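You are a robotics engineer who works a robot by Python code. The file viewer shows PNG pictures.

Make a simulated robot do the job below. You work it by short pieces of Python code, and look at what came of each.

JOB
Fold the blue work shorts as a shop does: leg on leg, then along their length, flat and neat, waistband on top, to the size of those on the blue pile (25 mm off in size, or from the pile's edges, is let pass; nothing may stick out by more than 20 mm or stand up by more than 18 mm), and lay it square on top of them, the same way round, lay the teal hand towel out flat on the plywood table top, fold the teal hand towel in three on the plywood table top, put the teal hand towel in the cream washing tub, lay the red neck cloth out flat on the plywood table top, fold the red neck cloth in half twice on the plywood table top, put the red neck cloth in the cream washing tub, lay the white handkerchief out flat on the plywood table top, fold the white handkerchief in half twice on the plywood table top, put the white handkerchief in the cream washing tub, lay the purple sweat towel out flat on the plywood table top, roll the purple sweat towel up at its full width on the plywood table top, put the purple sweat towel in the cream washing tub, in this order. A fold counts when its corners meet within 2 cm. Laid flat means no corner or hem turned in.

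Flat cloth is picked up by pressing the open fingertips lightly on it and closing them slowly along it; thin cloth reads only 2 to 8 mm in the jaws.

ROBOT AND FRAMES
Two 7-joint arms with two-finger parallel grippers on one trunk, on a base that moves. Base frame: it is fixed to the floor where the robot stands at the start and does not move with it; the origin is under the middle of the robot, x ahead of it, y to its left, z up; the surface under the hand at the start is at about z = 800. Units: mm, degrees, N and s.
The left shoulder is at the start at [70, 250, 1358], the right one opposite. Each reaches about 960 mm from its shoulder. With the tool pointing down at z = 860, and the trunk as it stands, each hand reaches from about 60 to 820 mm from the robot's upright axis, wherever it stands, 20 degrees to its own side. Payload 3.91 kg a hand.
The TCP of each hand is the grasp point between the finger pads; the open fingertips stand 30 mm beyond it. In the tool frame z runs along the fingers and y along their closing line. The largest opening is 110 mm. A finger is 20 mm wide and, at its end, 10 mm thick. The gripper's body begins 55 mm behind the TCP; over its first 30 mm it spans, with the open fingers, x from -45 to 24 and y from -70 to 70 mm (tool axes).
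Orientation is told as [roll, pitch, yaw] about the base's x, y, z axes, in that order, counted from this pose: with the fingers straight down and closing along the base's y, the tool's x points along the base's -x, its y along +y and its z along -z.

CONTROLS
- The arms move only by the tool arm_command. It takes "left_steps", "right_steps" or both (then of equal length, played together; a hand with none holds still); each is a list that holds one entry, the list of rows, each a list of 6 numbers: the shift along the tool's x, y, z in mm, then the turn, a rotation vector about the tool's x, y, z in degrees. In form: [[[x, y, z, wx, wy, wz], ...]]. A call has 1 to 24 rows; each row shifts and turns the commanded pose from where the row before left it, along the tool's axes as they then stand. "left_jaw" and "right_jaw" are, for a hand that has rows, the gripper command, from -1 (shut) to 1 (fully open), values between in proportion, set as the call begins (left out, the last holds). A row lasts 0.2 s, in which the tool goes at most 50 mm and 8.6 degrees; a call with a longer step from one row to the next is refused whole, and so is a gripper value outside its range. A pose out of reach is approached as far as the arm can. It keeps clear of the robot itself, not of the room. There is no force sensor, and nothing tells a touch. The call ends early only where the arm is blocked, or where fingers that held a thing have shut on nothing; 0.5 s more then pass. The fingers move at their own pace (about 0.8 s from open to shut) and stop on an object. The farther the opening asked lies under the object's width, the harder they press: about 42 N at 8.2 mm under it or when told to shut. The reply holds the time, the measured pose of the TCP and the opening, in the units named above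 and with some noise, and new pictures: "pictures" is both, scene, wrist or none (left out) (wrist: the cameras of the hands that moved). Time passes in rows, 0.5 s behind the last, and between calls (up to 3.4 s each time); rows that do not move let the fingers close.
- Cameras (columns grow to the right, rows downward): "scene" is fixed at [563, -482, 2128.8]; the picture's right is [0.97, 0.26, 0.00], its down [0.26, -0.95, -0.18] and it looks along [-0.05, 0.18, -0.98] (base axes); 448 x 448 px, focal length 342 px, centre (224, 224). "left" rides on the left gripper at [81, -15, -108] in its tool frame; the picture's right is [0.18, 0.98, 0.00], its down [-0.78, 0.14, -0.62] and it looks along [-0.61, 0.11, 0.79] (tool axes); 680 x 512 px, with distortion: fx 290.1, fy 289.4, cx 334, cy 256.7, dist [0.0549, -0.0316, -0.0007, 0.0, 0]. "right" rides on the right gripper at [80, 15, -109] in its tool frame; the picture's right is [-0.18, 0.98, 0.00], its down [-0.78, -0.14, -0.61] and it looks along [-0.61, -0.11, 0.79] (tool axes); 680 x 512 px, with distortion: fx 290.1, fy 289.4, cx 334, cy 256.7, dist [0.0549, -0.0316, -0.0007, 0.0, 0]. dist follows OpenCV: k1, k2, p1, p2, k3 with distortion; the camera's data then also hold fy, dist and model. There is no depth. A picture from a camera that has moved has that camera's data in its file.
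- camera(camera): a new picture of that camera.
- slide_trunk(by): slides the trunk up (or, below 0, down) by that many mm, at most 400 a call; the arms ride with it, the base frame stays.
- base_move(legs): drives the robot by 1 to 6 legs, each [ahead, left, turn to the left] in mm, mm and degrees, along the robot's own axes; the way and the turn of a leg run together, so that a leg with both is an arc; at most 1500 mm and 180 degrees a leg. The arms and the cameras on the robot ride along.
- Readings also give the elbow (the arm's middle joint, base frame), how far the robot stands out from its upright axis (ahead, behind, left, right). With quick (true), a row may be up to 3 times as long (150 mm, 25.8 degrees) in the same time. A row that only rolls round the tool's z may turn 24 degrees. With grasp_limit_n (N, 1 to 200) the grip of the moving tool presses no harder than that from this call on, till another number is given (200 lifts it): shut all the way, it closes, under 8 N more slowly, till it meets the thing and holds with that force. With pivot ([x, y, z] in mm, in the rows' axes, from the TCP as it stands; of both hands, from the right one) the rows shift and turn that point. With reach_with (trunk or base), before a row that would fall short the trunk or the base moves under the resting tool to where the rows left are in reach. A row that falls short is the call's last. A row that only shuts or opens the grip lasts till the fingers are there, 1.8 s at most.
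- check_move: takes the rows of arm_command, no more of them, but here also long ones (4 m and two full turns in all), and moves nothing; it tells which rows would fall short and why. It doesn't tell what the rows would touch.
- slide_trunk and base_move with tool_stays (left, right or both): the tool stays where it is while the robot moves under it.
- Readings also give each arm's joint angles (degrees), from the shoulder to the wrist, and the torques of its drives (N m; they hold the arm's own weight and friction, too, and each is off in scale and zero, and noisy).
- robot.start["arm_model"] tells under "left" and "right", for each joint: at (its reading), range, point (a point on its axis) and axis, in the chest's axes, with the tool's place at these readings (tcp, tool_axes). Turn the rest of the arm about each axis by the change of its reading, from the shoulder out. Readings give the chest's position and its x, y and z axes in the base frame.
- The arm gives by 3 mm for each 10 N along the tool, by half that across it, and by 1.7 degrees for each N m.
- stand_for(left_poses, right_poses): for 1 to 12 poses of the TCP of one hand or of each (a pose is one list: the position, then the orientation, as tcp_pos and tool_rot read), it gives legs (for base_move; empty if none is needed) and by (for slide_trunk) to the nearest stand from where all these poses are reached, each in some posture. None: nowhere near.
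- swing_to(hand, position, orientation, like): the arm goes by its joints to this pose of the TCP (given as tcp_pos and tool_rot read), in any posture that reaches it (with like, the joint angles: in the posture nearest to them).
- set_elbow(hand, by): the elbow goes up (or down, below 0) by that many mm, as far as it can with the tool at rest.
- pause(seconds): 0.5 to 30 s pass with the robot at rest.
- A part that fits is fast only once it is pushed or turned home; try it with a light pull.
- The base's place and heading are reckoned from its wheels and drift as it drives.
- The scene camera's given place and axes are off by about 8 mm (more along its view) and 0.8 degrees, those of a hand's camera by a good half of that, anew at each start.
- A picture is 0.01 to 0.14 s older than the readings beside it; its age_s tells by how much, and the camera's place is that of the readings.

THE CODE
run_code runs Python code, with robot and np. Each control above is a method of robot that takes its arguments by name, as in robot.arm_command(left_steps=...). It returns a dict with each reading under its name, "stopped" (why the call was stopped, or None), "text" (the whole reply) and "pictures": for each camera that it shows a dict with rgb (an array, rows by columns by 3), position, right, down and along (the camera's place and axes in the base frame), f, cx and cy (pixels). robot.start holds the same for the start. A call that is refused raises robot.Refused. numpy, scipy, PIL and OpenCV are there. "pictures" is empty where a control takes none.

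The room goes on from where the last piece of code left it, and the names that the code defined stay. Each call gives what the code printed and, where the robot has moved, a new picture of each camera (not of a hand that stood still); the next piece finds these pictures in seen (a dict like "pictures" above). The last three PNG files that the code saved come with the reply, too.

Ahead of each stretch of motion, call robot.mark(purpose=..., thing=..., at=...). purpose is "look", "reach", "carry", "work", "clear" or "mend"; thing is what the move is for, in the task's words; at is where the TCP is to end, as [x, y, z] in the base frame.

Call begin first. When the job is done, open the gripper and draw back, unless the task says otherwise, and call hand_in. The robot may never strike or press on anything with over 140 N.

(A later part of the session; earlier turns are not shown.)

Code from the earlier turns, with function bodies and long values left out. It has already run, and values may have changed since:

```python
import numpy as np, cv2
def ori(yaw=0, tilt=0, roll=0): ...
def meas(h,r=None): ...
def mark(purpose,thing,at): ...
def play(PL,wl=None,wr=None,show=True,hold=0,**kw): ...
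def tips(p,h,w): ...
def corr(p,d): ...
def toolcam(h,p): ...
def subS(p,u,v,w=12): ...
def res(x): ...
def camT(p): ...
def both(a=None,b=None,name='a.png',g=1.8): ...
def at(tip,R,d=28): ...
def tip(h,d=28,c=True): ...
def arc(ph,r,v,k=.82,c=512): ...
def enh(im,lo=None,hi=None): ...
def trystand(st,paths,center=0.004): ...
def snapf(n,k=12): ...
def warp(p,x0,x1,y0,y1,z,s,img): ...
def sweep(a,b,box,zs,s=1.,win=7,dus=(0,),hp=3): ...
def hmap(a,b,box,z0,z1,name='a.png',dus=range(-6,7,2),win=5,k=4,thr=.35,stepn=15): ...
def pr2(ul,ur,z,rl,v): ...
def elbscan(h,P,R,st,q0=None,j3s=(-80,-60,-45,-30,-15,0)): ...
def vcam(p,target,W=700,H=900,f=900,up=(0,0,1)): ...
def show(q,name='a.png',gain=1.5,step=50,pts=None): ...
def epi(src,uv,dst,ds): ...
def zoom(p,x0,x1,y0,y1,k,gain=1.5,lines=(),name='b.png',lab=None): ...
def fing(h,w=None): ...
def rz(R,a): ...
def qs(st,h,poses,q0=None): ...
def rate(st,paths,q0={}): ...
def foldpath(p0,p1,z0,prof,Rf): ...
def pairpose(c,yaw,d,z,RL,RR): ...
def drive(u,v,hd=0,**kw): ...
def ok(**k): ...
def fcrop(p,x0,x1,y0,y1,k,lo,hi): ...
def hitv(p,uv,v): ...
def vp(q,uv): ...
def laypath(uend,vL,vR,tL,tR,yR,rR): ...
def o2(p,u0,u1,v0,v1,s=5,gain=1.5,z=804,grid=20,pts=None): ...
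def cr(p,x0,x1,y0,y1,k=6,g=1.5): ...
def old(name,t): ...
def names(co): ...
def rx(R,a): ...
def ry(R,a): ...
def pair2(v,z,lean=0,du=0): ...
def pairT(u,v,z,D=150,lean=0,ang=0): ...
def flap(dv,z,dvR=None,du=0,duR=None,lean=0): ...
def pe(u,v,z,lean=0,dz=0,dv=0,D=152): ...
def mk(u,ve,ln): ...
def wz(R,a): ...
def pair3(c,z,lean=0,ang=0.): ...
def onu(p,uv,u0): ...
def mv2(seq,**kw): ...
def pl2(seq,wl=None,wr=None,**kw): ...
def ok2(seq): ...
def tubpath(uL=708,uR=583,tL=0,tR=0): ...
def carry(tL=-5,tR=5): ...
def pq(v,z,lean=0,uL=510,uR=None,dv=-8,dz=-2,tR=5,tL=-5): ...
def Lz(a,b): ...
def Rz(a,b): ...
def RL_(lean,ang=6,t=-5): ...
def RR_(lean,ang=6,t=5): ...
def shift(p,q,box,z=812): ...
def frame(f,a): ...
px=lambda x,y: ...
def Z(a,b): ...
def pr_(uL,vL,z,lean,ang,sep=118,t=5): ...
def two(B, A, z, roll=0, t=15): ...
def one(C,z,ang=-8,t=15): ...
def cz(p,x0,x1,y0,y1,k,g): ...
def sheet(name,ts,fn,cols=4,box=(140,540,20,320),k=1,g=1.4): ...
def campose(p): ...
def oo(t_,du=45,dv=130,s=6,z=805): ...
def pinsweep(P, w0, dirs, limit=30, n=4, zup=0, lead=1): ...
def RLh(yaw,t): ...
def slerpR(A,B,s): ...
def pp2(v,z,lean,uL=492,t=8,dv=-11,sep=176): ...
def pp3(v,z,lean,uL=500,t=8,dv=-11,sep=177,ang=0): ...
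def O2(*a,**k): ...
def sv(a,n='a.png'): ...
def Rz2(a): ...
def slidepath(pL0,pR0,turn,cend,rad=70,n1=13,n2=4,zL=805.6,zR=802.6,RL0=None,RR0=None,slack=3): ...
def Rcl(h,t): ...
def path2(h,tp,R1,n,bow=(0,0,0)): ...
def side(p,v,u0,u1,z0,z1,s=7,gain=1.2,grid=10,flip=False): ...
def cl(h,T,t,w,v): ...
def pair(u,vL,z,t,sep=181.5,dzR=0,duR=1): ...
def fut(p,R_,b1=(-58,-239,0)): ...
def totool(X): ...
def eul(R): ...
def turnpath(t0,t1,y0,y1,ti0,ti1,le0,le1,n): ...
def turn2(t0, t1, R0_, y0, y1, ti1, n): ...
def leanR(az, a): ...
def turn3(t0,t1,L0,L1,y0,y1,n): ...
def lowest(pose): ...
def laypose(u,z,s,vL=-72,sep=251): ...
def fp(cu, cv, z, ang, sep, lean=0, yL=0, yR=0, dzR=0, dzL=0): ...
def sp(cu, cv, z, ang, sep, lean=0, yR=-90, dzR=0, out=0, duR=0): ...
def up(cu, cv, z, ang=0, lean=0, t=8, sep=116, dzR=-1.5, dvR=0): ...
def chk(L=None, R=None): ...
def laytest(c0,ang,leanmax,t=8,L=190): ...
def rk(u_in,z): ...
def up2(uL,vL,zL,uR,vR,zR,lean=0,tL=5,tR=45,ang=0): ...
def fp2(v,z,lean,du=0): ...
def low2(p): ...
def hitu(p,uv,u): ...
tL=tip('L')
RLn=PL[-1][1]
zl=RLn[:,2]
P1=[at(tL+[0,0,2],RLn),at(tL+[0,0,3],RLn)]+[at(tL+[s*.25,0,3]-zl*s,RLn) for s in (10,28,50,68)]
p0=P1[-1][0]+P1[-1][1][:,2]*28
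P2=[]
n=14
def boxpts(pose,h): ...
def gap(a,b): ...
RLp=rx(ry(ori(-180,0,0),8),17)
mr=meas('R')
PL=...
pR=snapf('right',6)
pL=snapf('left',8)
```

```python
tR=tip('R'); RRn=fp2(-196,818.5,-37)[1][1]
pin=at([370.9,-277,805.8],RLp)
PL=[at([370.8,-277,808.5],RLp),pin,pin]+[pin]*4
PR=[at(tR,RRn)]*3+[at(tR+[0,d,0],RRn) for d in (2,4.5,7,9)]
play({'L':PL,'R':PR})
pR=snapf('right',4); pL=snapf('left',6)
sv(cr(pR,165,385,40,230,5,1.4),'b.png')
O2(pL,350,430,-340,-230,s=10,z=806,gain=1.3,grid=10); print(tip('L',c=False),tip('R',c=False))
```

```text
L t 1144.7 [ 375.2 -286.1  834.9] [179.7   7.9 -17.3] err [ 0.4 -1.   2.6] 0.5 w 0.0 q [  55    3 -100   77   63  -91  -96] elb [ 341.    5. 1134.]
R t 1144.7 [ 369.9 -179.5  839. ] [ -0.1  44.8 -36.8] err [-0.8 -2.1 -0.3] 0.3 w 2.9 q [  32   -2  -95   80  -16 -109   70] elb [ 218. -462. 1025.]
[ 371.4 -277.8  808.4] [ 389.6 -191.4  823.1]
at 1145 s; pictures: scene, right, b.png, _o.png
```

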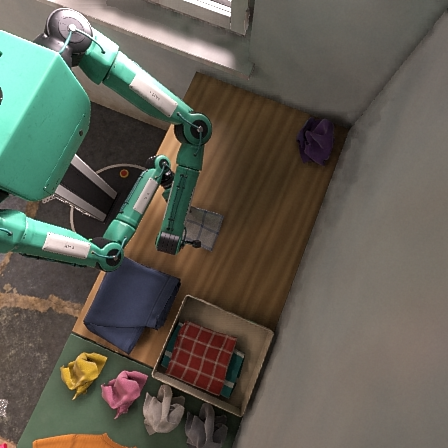

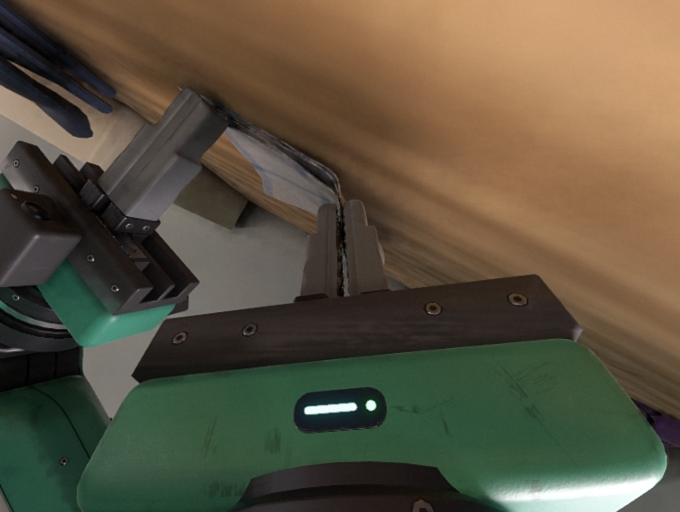

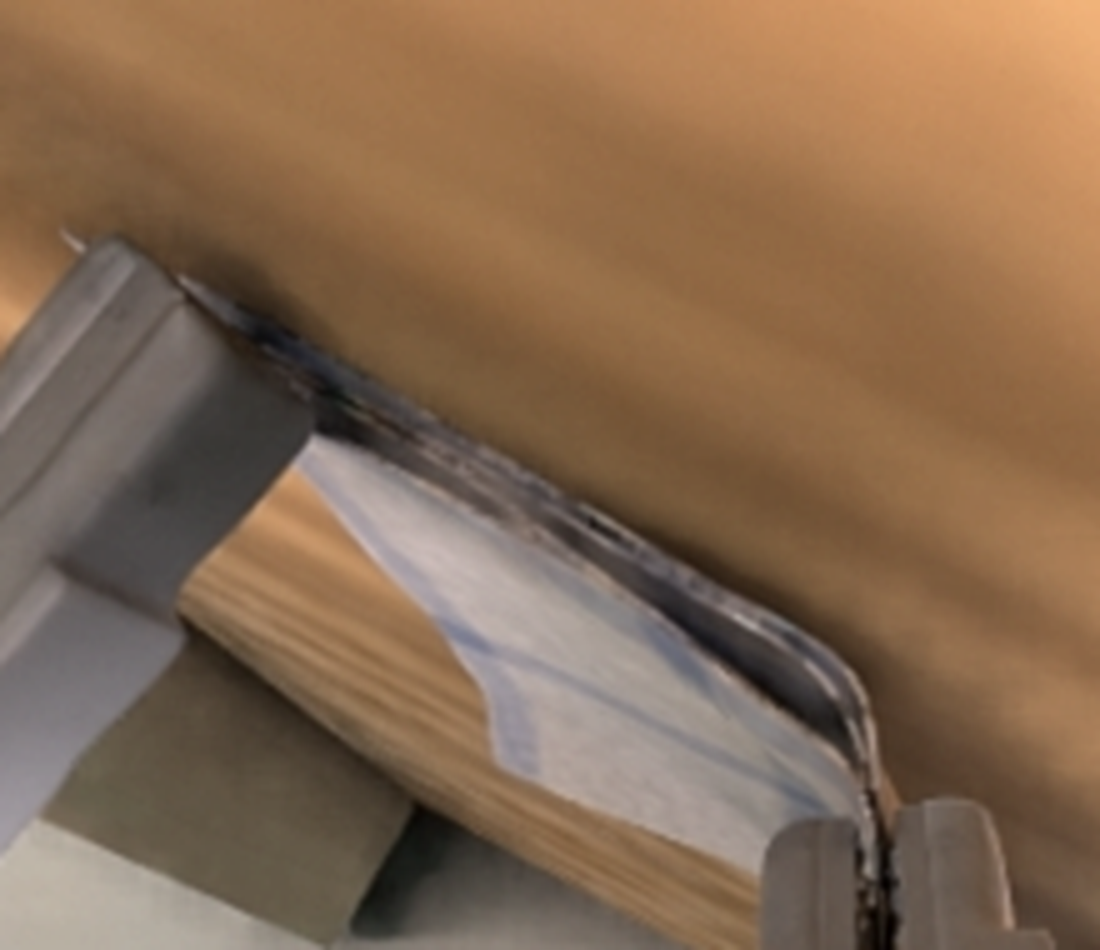

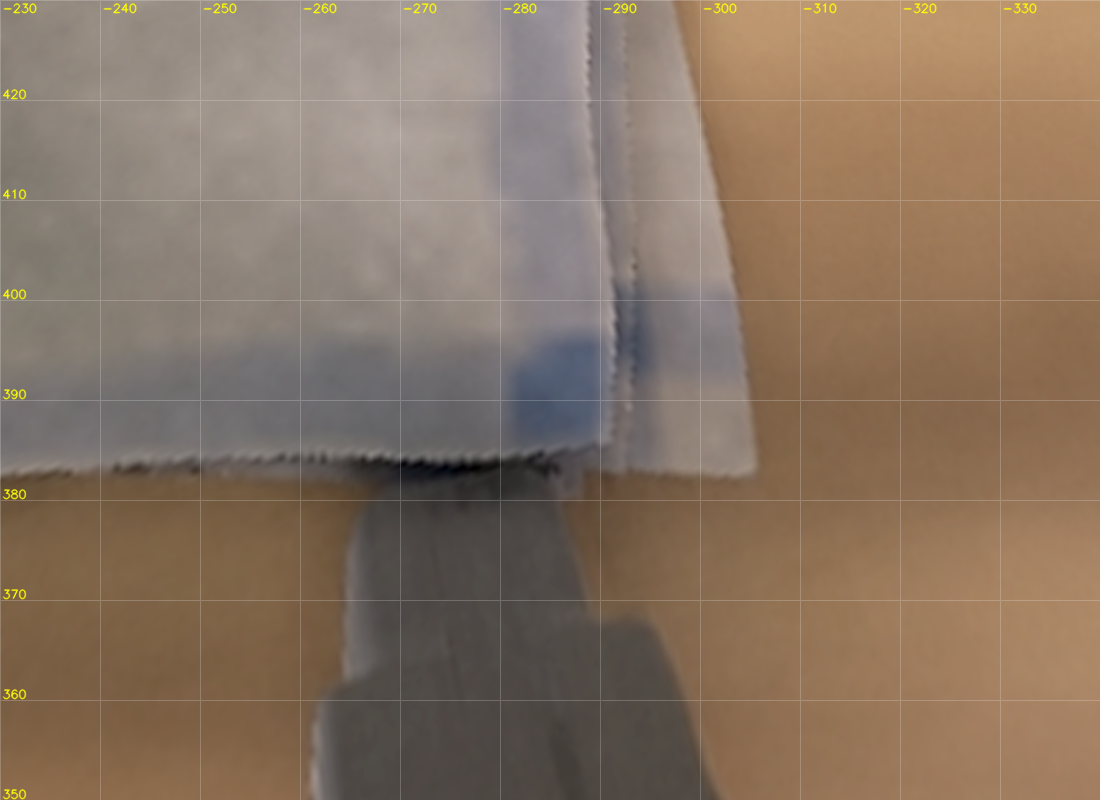

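```python
PR=[at(tR+[0,d,-z],RRn) for d,z in ((11,0.5),(13.5,1),(15.5,1.5),(17,2))]
play({'R':PR})
pR=snapf('right',4); pL=snapf('left',6)
sv(cr(pR,145,385,40,230,5,1.4),'b.png')
O2(pL,350,430,-340,-230,s=10,z=806,gain=1.3,grid=10); print(tip('L',c=False),tip('R',c=False))
```

```text
R t 1146.1 [ 369.9 -172.   837.5] [ -0.1  44.8 -36.9] err [-0.8 -2.6  0.2] 0.3 w 3.2 q [  32   -3  -95   79  -16 -108   70] elb [ 217. -453. 1025.]
[ 371.5 -277.4  808.4] [ 389.6 -183.9  821.6]
at 1146 s; pictures: scene, right, b.png, _o.png
```

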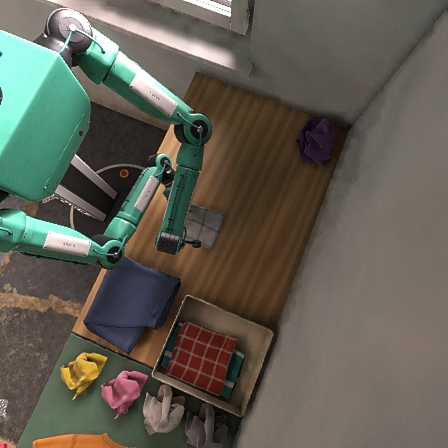

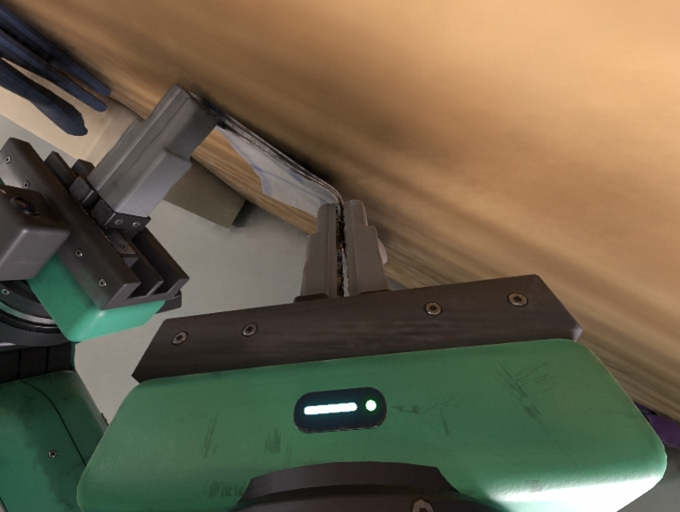

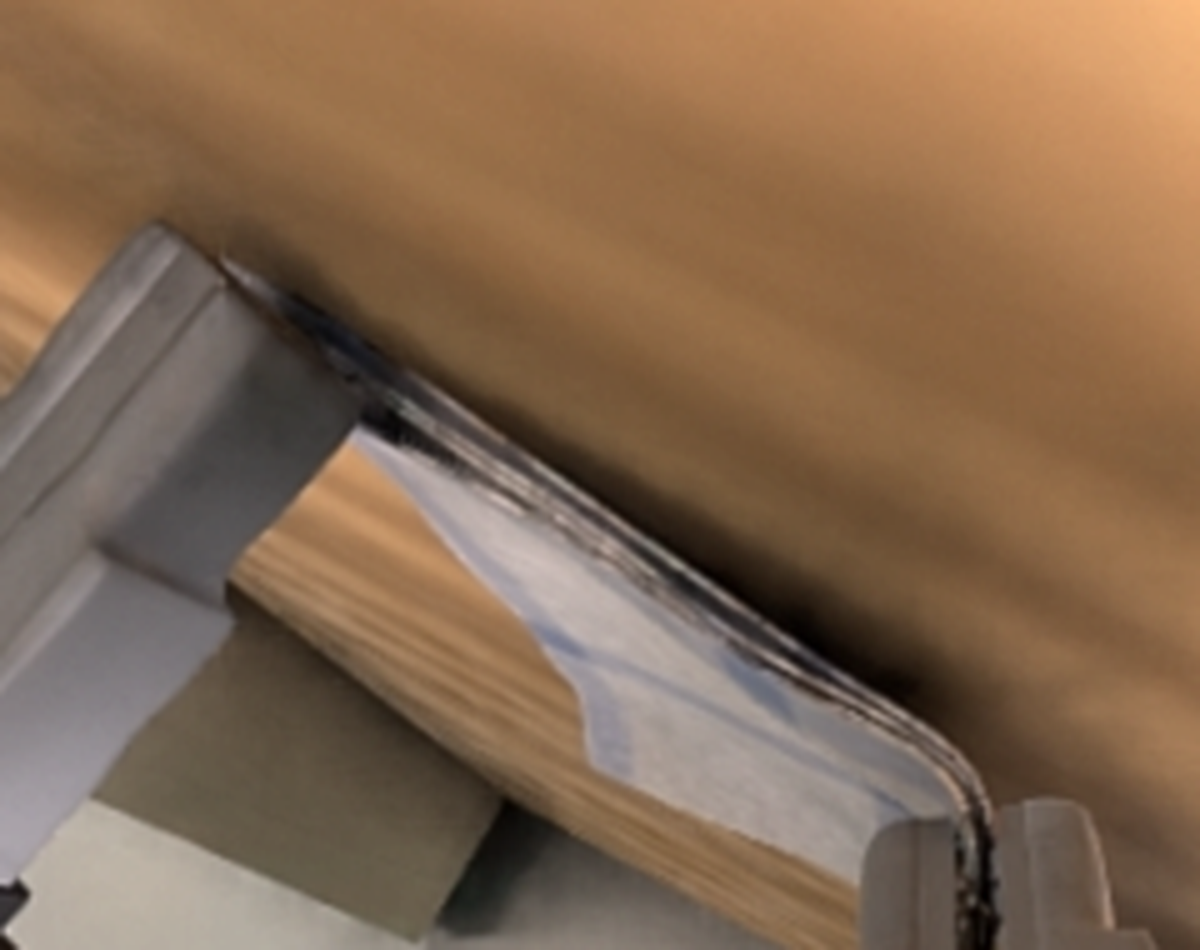

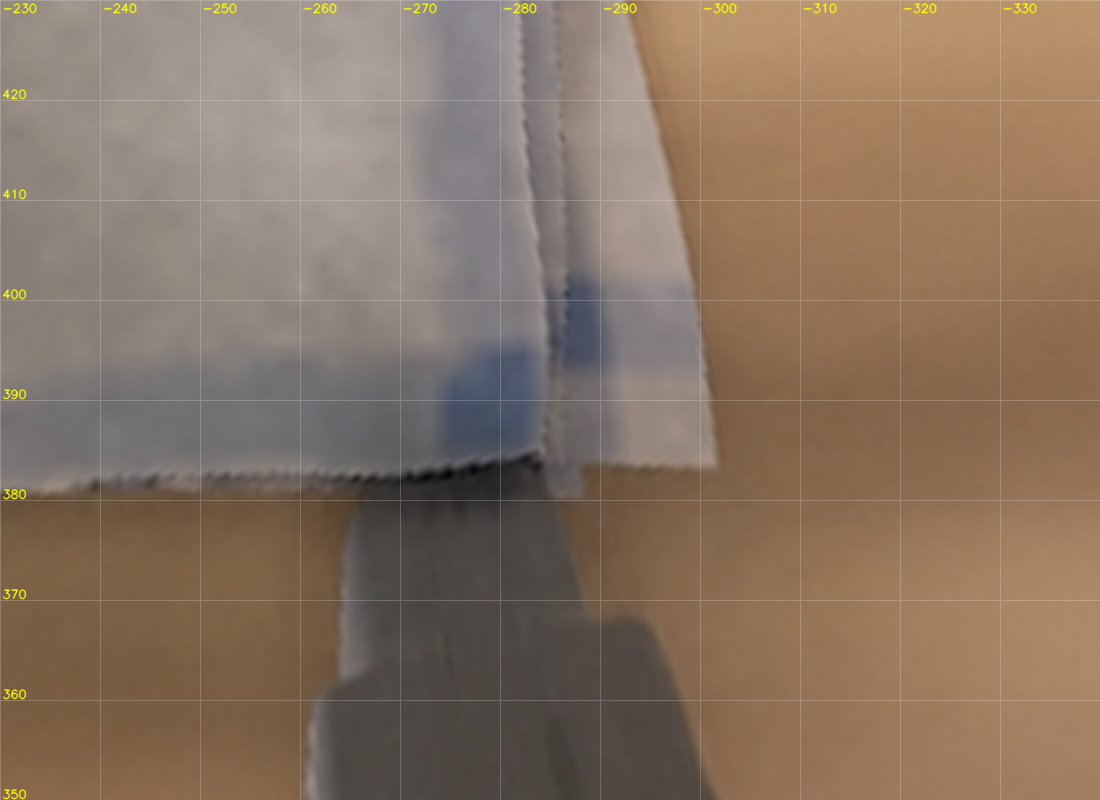

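```python
PR=[at(tR+[0,14,-2],RRn)]*2+[at(tR+[0,13.5,-2],RRn)]*6
PL=[pin,at([370.5,-277,810],RLp),at([369,-281,815],RLp),at([370,-292,816],RLp),at([374,-295,814],RLp),at([374.8,-295,809.5],RLp),at([374.8,-295,806],RLp),at([374.8,-295,806],RLp)]
play({'L':PL,'R':PR})
pL=snapf('left',4); A=O2(pL,360,420,-330,-250,s=9,z=806,gain=1.3,grid=10)
play({'R':[at(tR+[0,d,-2],RRn) for d in (11.5,9,7,5.5)]})
pR=snapf('right',4); pL=snapf('left',6)
sv(cr(pR,145,385,40,230,5,1.4),'b.png')
B=O2(pL,360,420,-330,-250,s=9,z=806,gain=1.3,grid=10); sv(np.hstack([A,B]),'_o.png'); print(tip('L',c=False),tip('R',c=False))
```

```text
L t 1148.1 [ 378.9 -304.4  834.1] [179.7   8.  -17.3] err [ 0.2 -1.2  1.6] 0.5 w 0.0 q [  55    0 -100   74   63  -91  -97] elb [ 340.  -15. 1133.]
R t 1148.1 [ 369.9 -174.3  837.2] [  0.   44.8 -36.8] err [-0.8 -1.5 -0.1] 0.3 w 2.9 q [  32   -2  -95   79  -16 -108   70] elb [ 216. -456. 1025.]
R t 1150.0 [ 370.2 -181.3  836.9] [  0.   44.8 -36.8] err [-0.5 -0.5 -0.4] 0.3 w 2.9 q [  32   -2  -95   80  -16 -108   69] elb [ 217. -463. 1024.]
[ 375.1 -296.1  807.6] [ 390.  -193.2  821. ]
at 1150 s; pictures: scene, right, left, b.png, _o.png, _o.png
```

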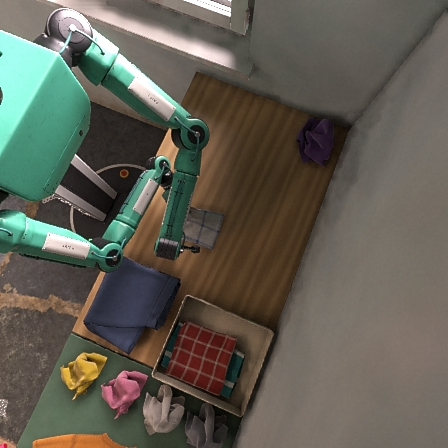

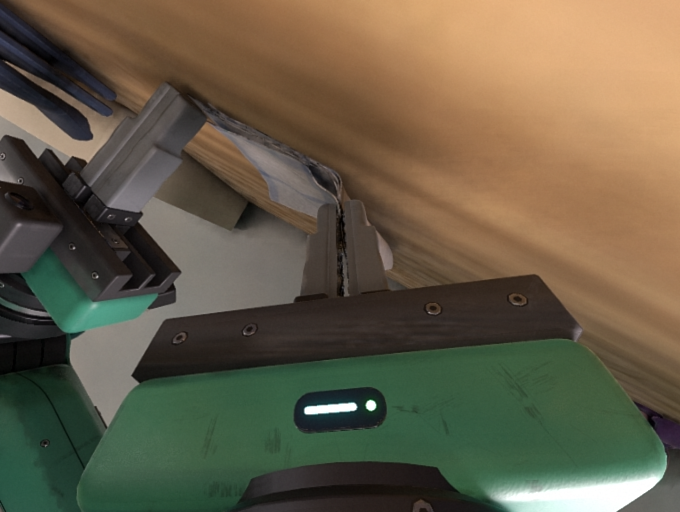

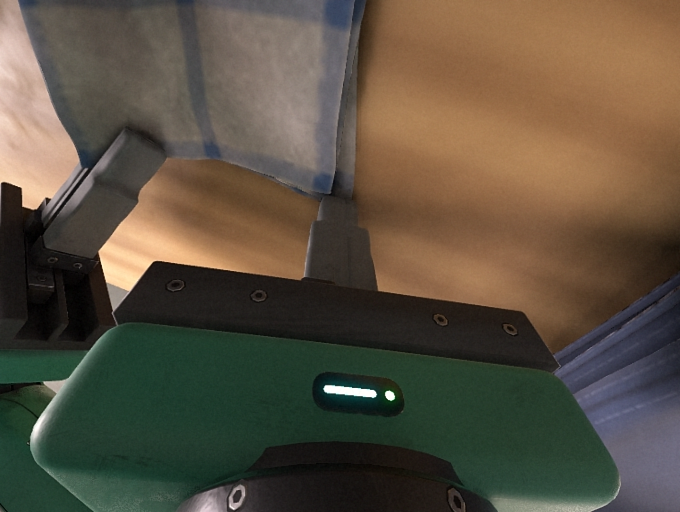

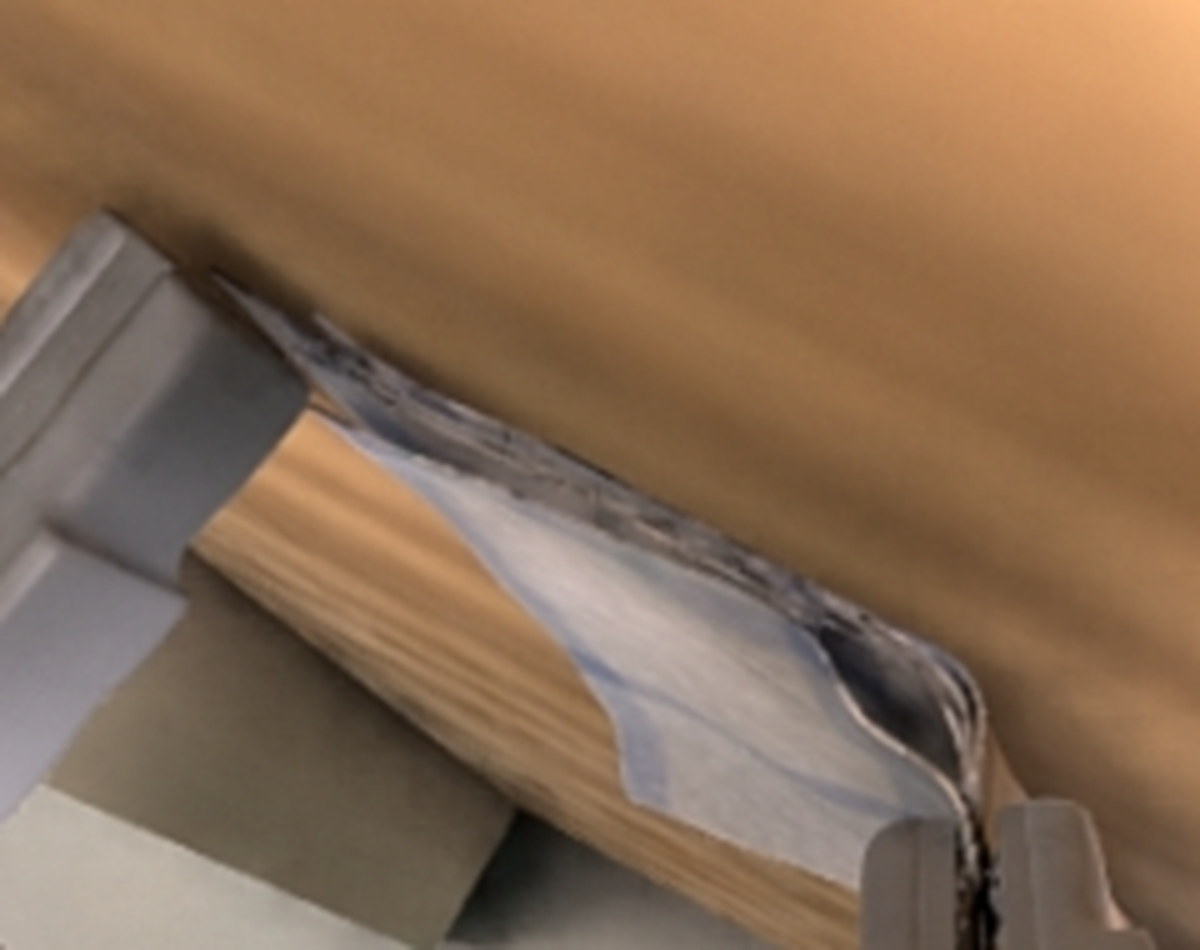

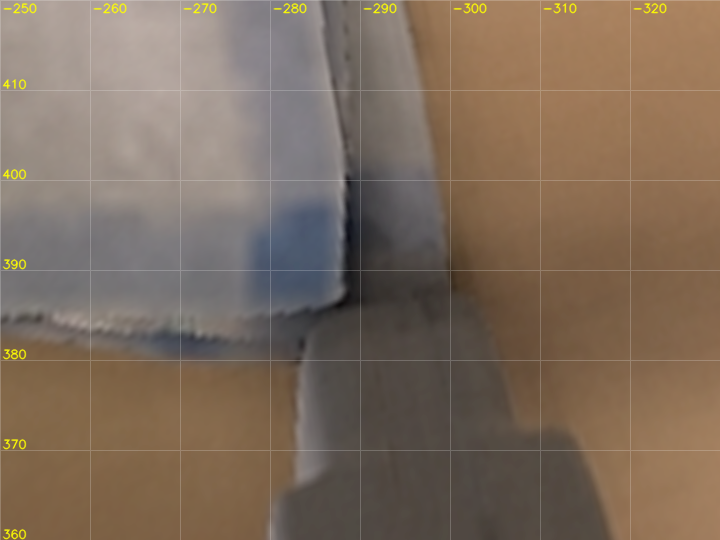

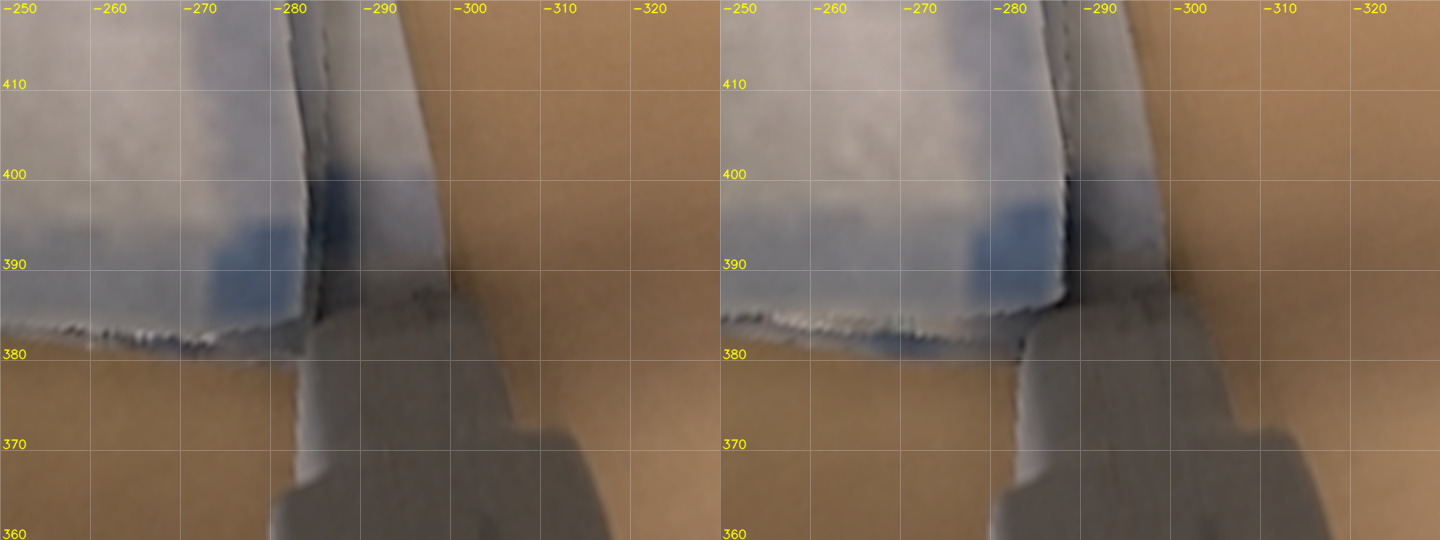

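```python
play({'L':[at([374.8,v,806.2],RLp) for v in (-293.5,-291.5,-289.5)]})
pR=snapf('right',4); pL=snapf('left',6)
sv(cr(pR,145,385,40,230,5,1.4),'b.png')
B=O2(pL,360,420,-330,-250,s=12,z=806,gain=1.3,grid=10); print(tip('L',c=False),tip('R',c=False))
```

```text
L t 1151.0 [ 378.3 -299.4  834. ] [179.7   7.9 -17.1] err [-0.4 -1.8  1.3] 0.4 w 0.0 q [  55    1 -100   75   63  -91  -97] elb [ 341.   -8. 1133.]
[ 374.5 -291.2  807.5] [ 389.7 -193.6  821.3]
at 1151 s; pictures: scene, left, b.png, _o.png
```

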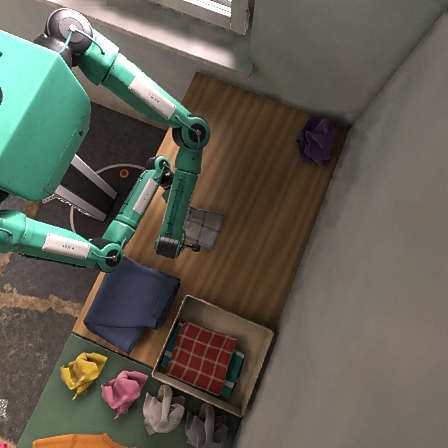

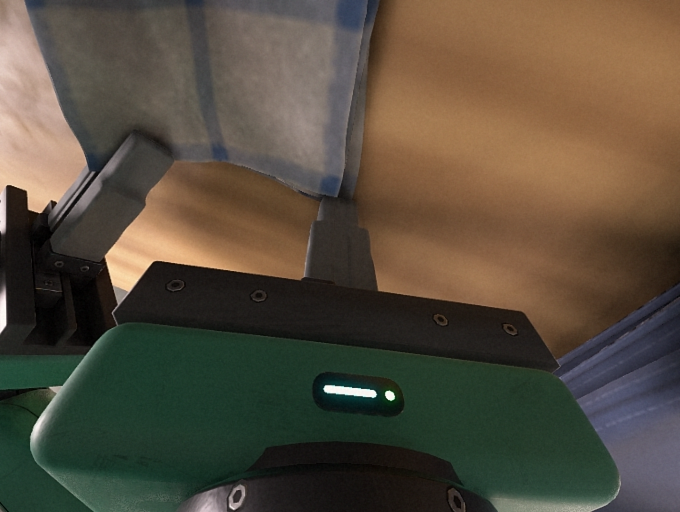

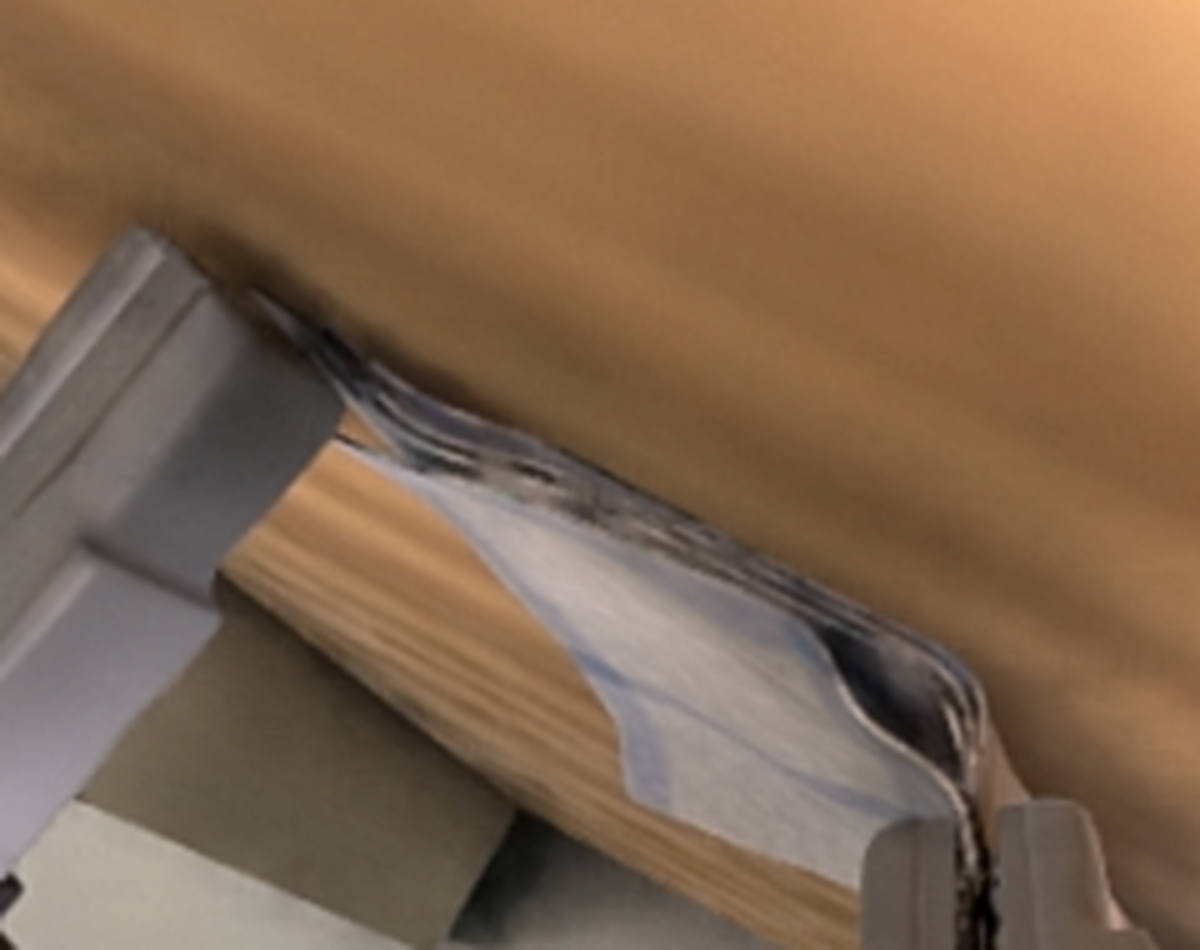

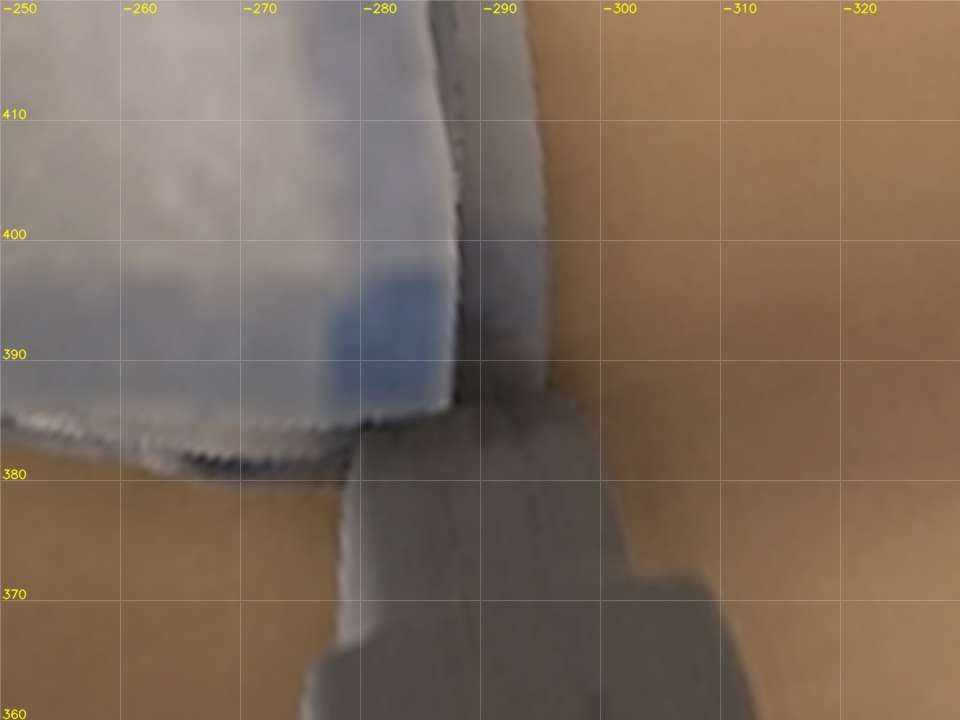

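```python
mark('clear','white handkerchief',[340,-185,850])
t0=tip('R'); zr=RRn[:,2]
PR=[at(t0+[0,2,2],RRn),at(t0+[-1,5,4],RRn),at(t0+[-7,7,5],RRn),at(t0+[-18,9,8],RRn),at(t0+[-32,10,14],RRn),at(t0+[-44,10,22],RRn)]
print(min(low2(p) for p in PR))
if ok(R=PR): play({'R':PR},None,20)
pR=snapf('right',4); pL=snapf('left',6)
sv(cr(pR,145,465,40,260,4,1.4),'b.png')
B=O2(pL,360,480,-330,-120,s=6,z=806,gain=1.3,grid=10)
```

```text
814.6566273228077
2 rows: every row is in reach
R t 1152.7 [ 326.3 -172.5  858.8] [  0.   44.8 -36.7] err [-0.4 -1.6 -0.5] 0.4 w 19.8 q [  30   -2  -97   86  -18 -115   70] elb [ 207. -459. 1018.]
at 1153 s; pictures: scene, right, b.png, _o.png
```

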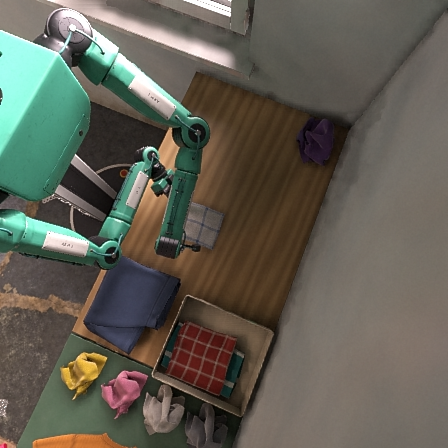

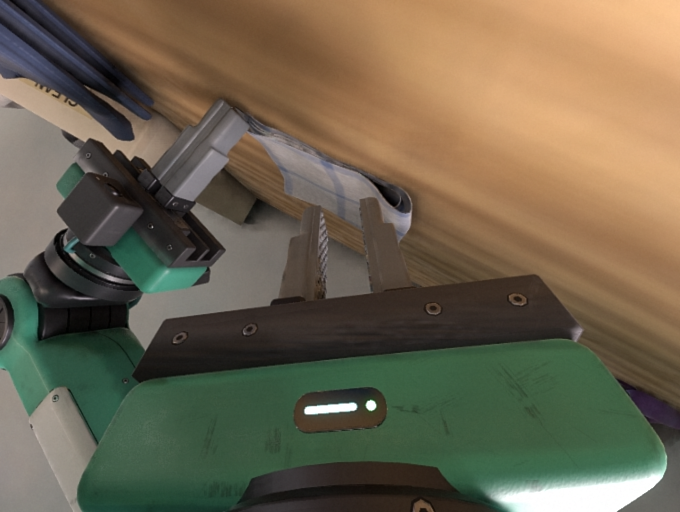

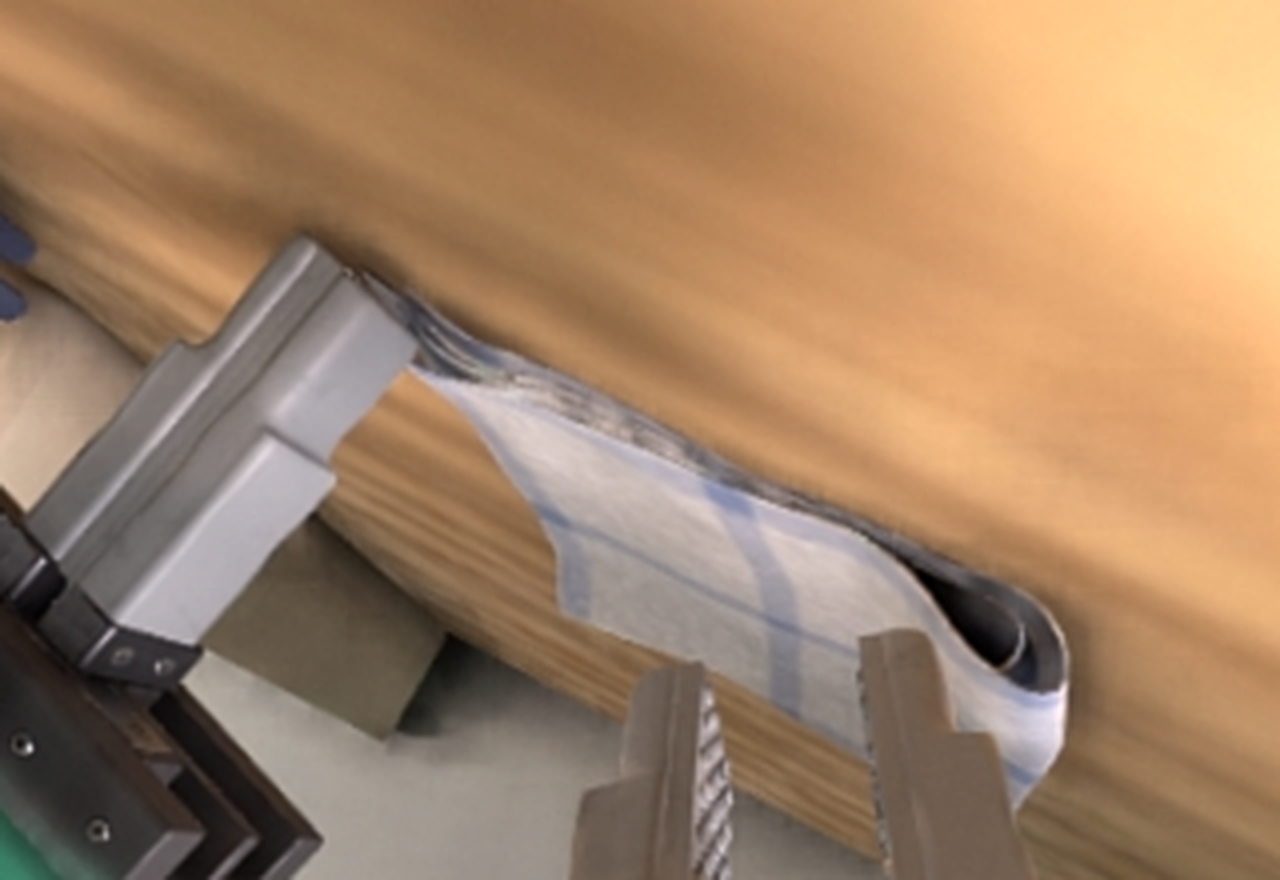

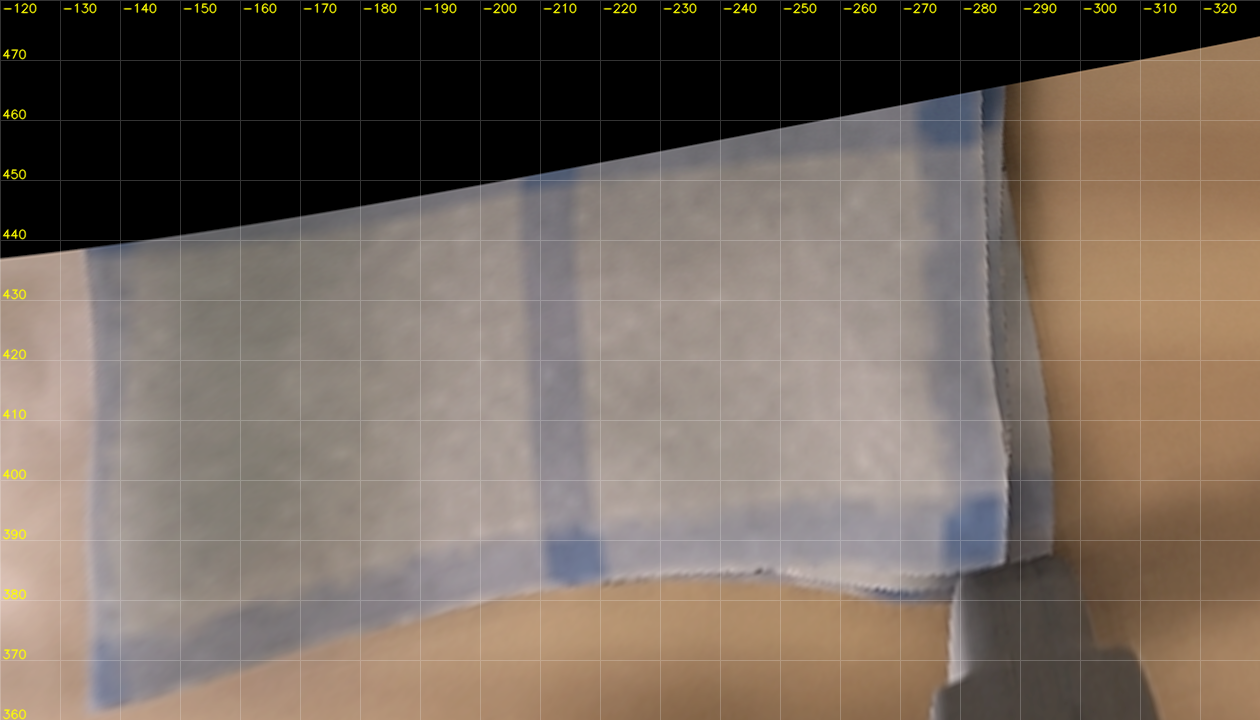

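```python
mark('clear','white handkerchief',[375,-300,850])
PL=[at([374.5,-290,809],RLp),at([371,-292,815],RLp),at([368,-296,828],RLp),at([368,-300,845],RLp)]
play({'L':PL})
pR=snapf('right',8); pL=snapf('left',10); pS=snapf('scene',6)
sv(cr(pR,210,310,85,155,12,1.4),'b.png')
B=O2(pL,360,420,-330,-250,s=12,z=806,gain=1.3,grid=10); print(pL['position'],pR['position'])
```

```text
L t 1154.0 [ 371.8 -308.9  871.1] [179.7   8.  -17.2] err [-0.1 -0.8 -0.4] 0.4 w 0.0 q [ 58   1 -99  79  65 -94 -94] elb [ 350.   -9. 1148.]
[ 467.9 -324.2  973.5] [ 187.5 -150.9  871.2]
at 1154 s; pictures: scene, left, b.png, _o.png
```

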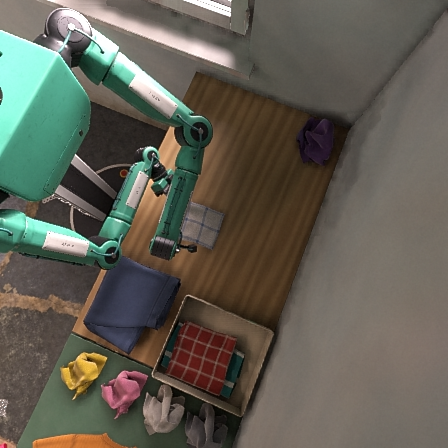

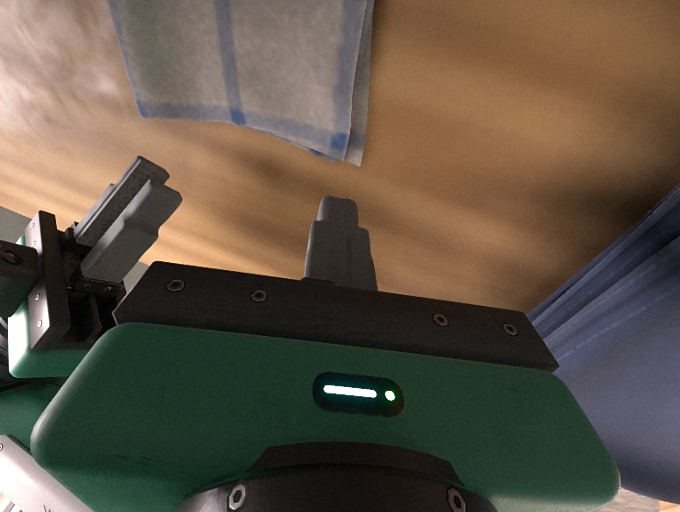

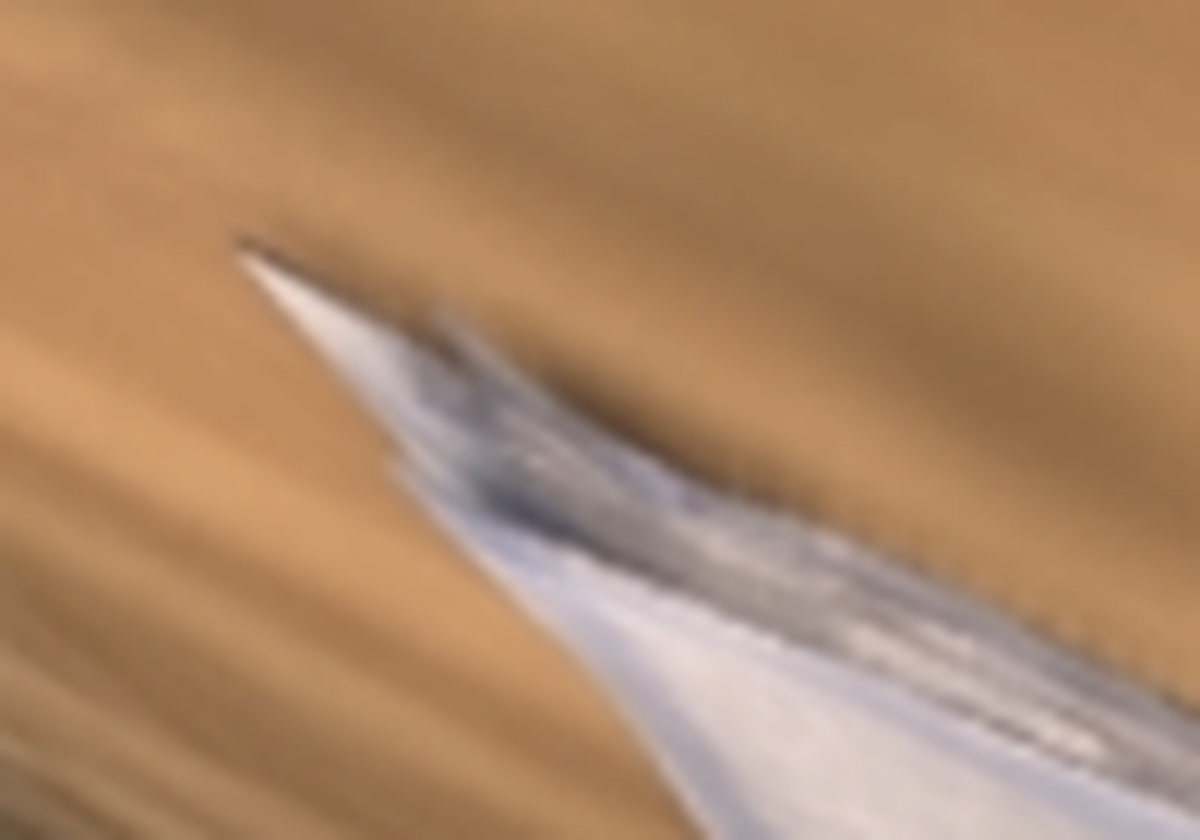

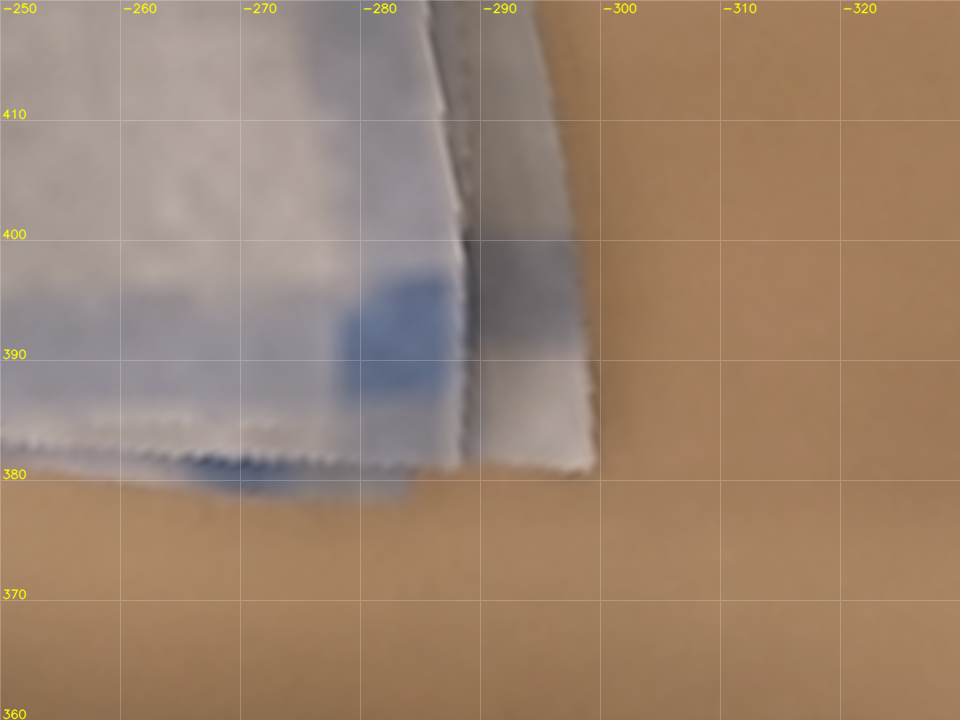

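```python
mark('reach','white handkerchief',[426,-232,803])
RLa=ori(-90,0,0)
PL=path2('L',[400,10,900],RLa,20,bow=(110,-40,45))
tR=tip('R'); Rv=ori(0,0,0)
PR=[at(tR,RRn)]*4+path2('R',[424,-232,850],Rv,16,bow=(-35,-10,15))
print([round(gap(a,b)) for a,b in zip(PL,PR)])
if ok(L=PL,R=PR): play({'L':PL,'R':PR},30,66)
pR=snapf('right',6); pS=snapf('scene',6)
B=O2(pR,350,550,-330,-110,s=5,z=801,gain=1.3,grid=10)
```

```text
[75, 77, 80, 85, 84, 85, 88, 92, 97, 99, 93, 84, 65, 43, 34, 45, 60, 81, 104, 127]
13 rows: every row is in reach
L t 1159.1 [401.    9.5 928.7] [-90.   -0.2   0. ] err [ 1.  -0.5  0.7] 0.2 w 30.1 q [ 47  54 -77 114  58 -80 -29] elb [ 207.  317. 1195.]
R t 1159.1 [ 423.2 -233.   877.1] [ 0.2 -0.   0.2] err [-0.8 -1.  -0.9] 0.3 w 65.6 q [  29    9  -57   91   29 -100   56] elb [ 210. -536. 1022.]
at 1159 s; pictures: scene, right, left, _o.png
```

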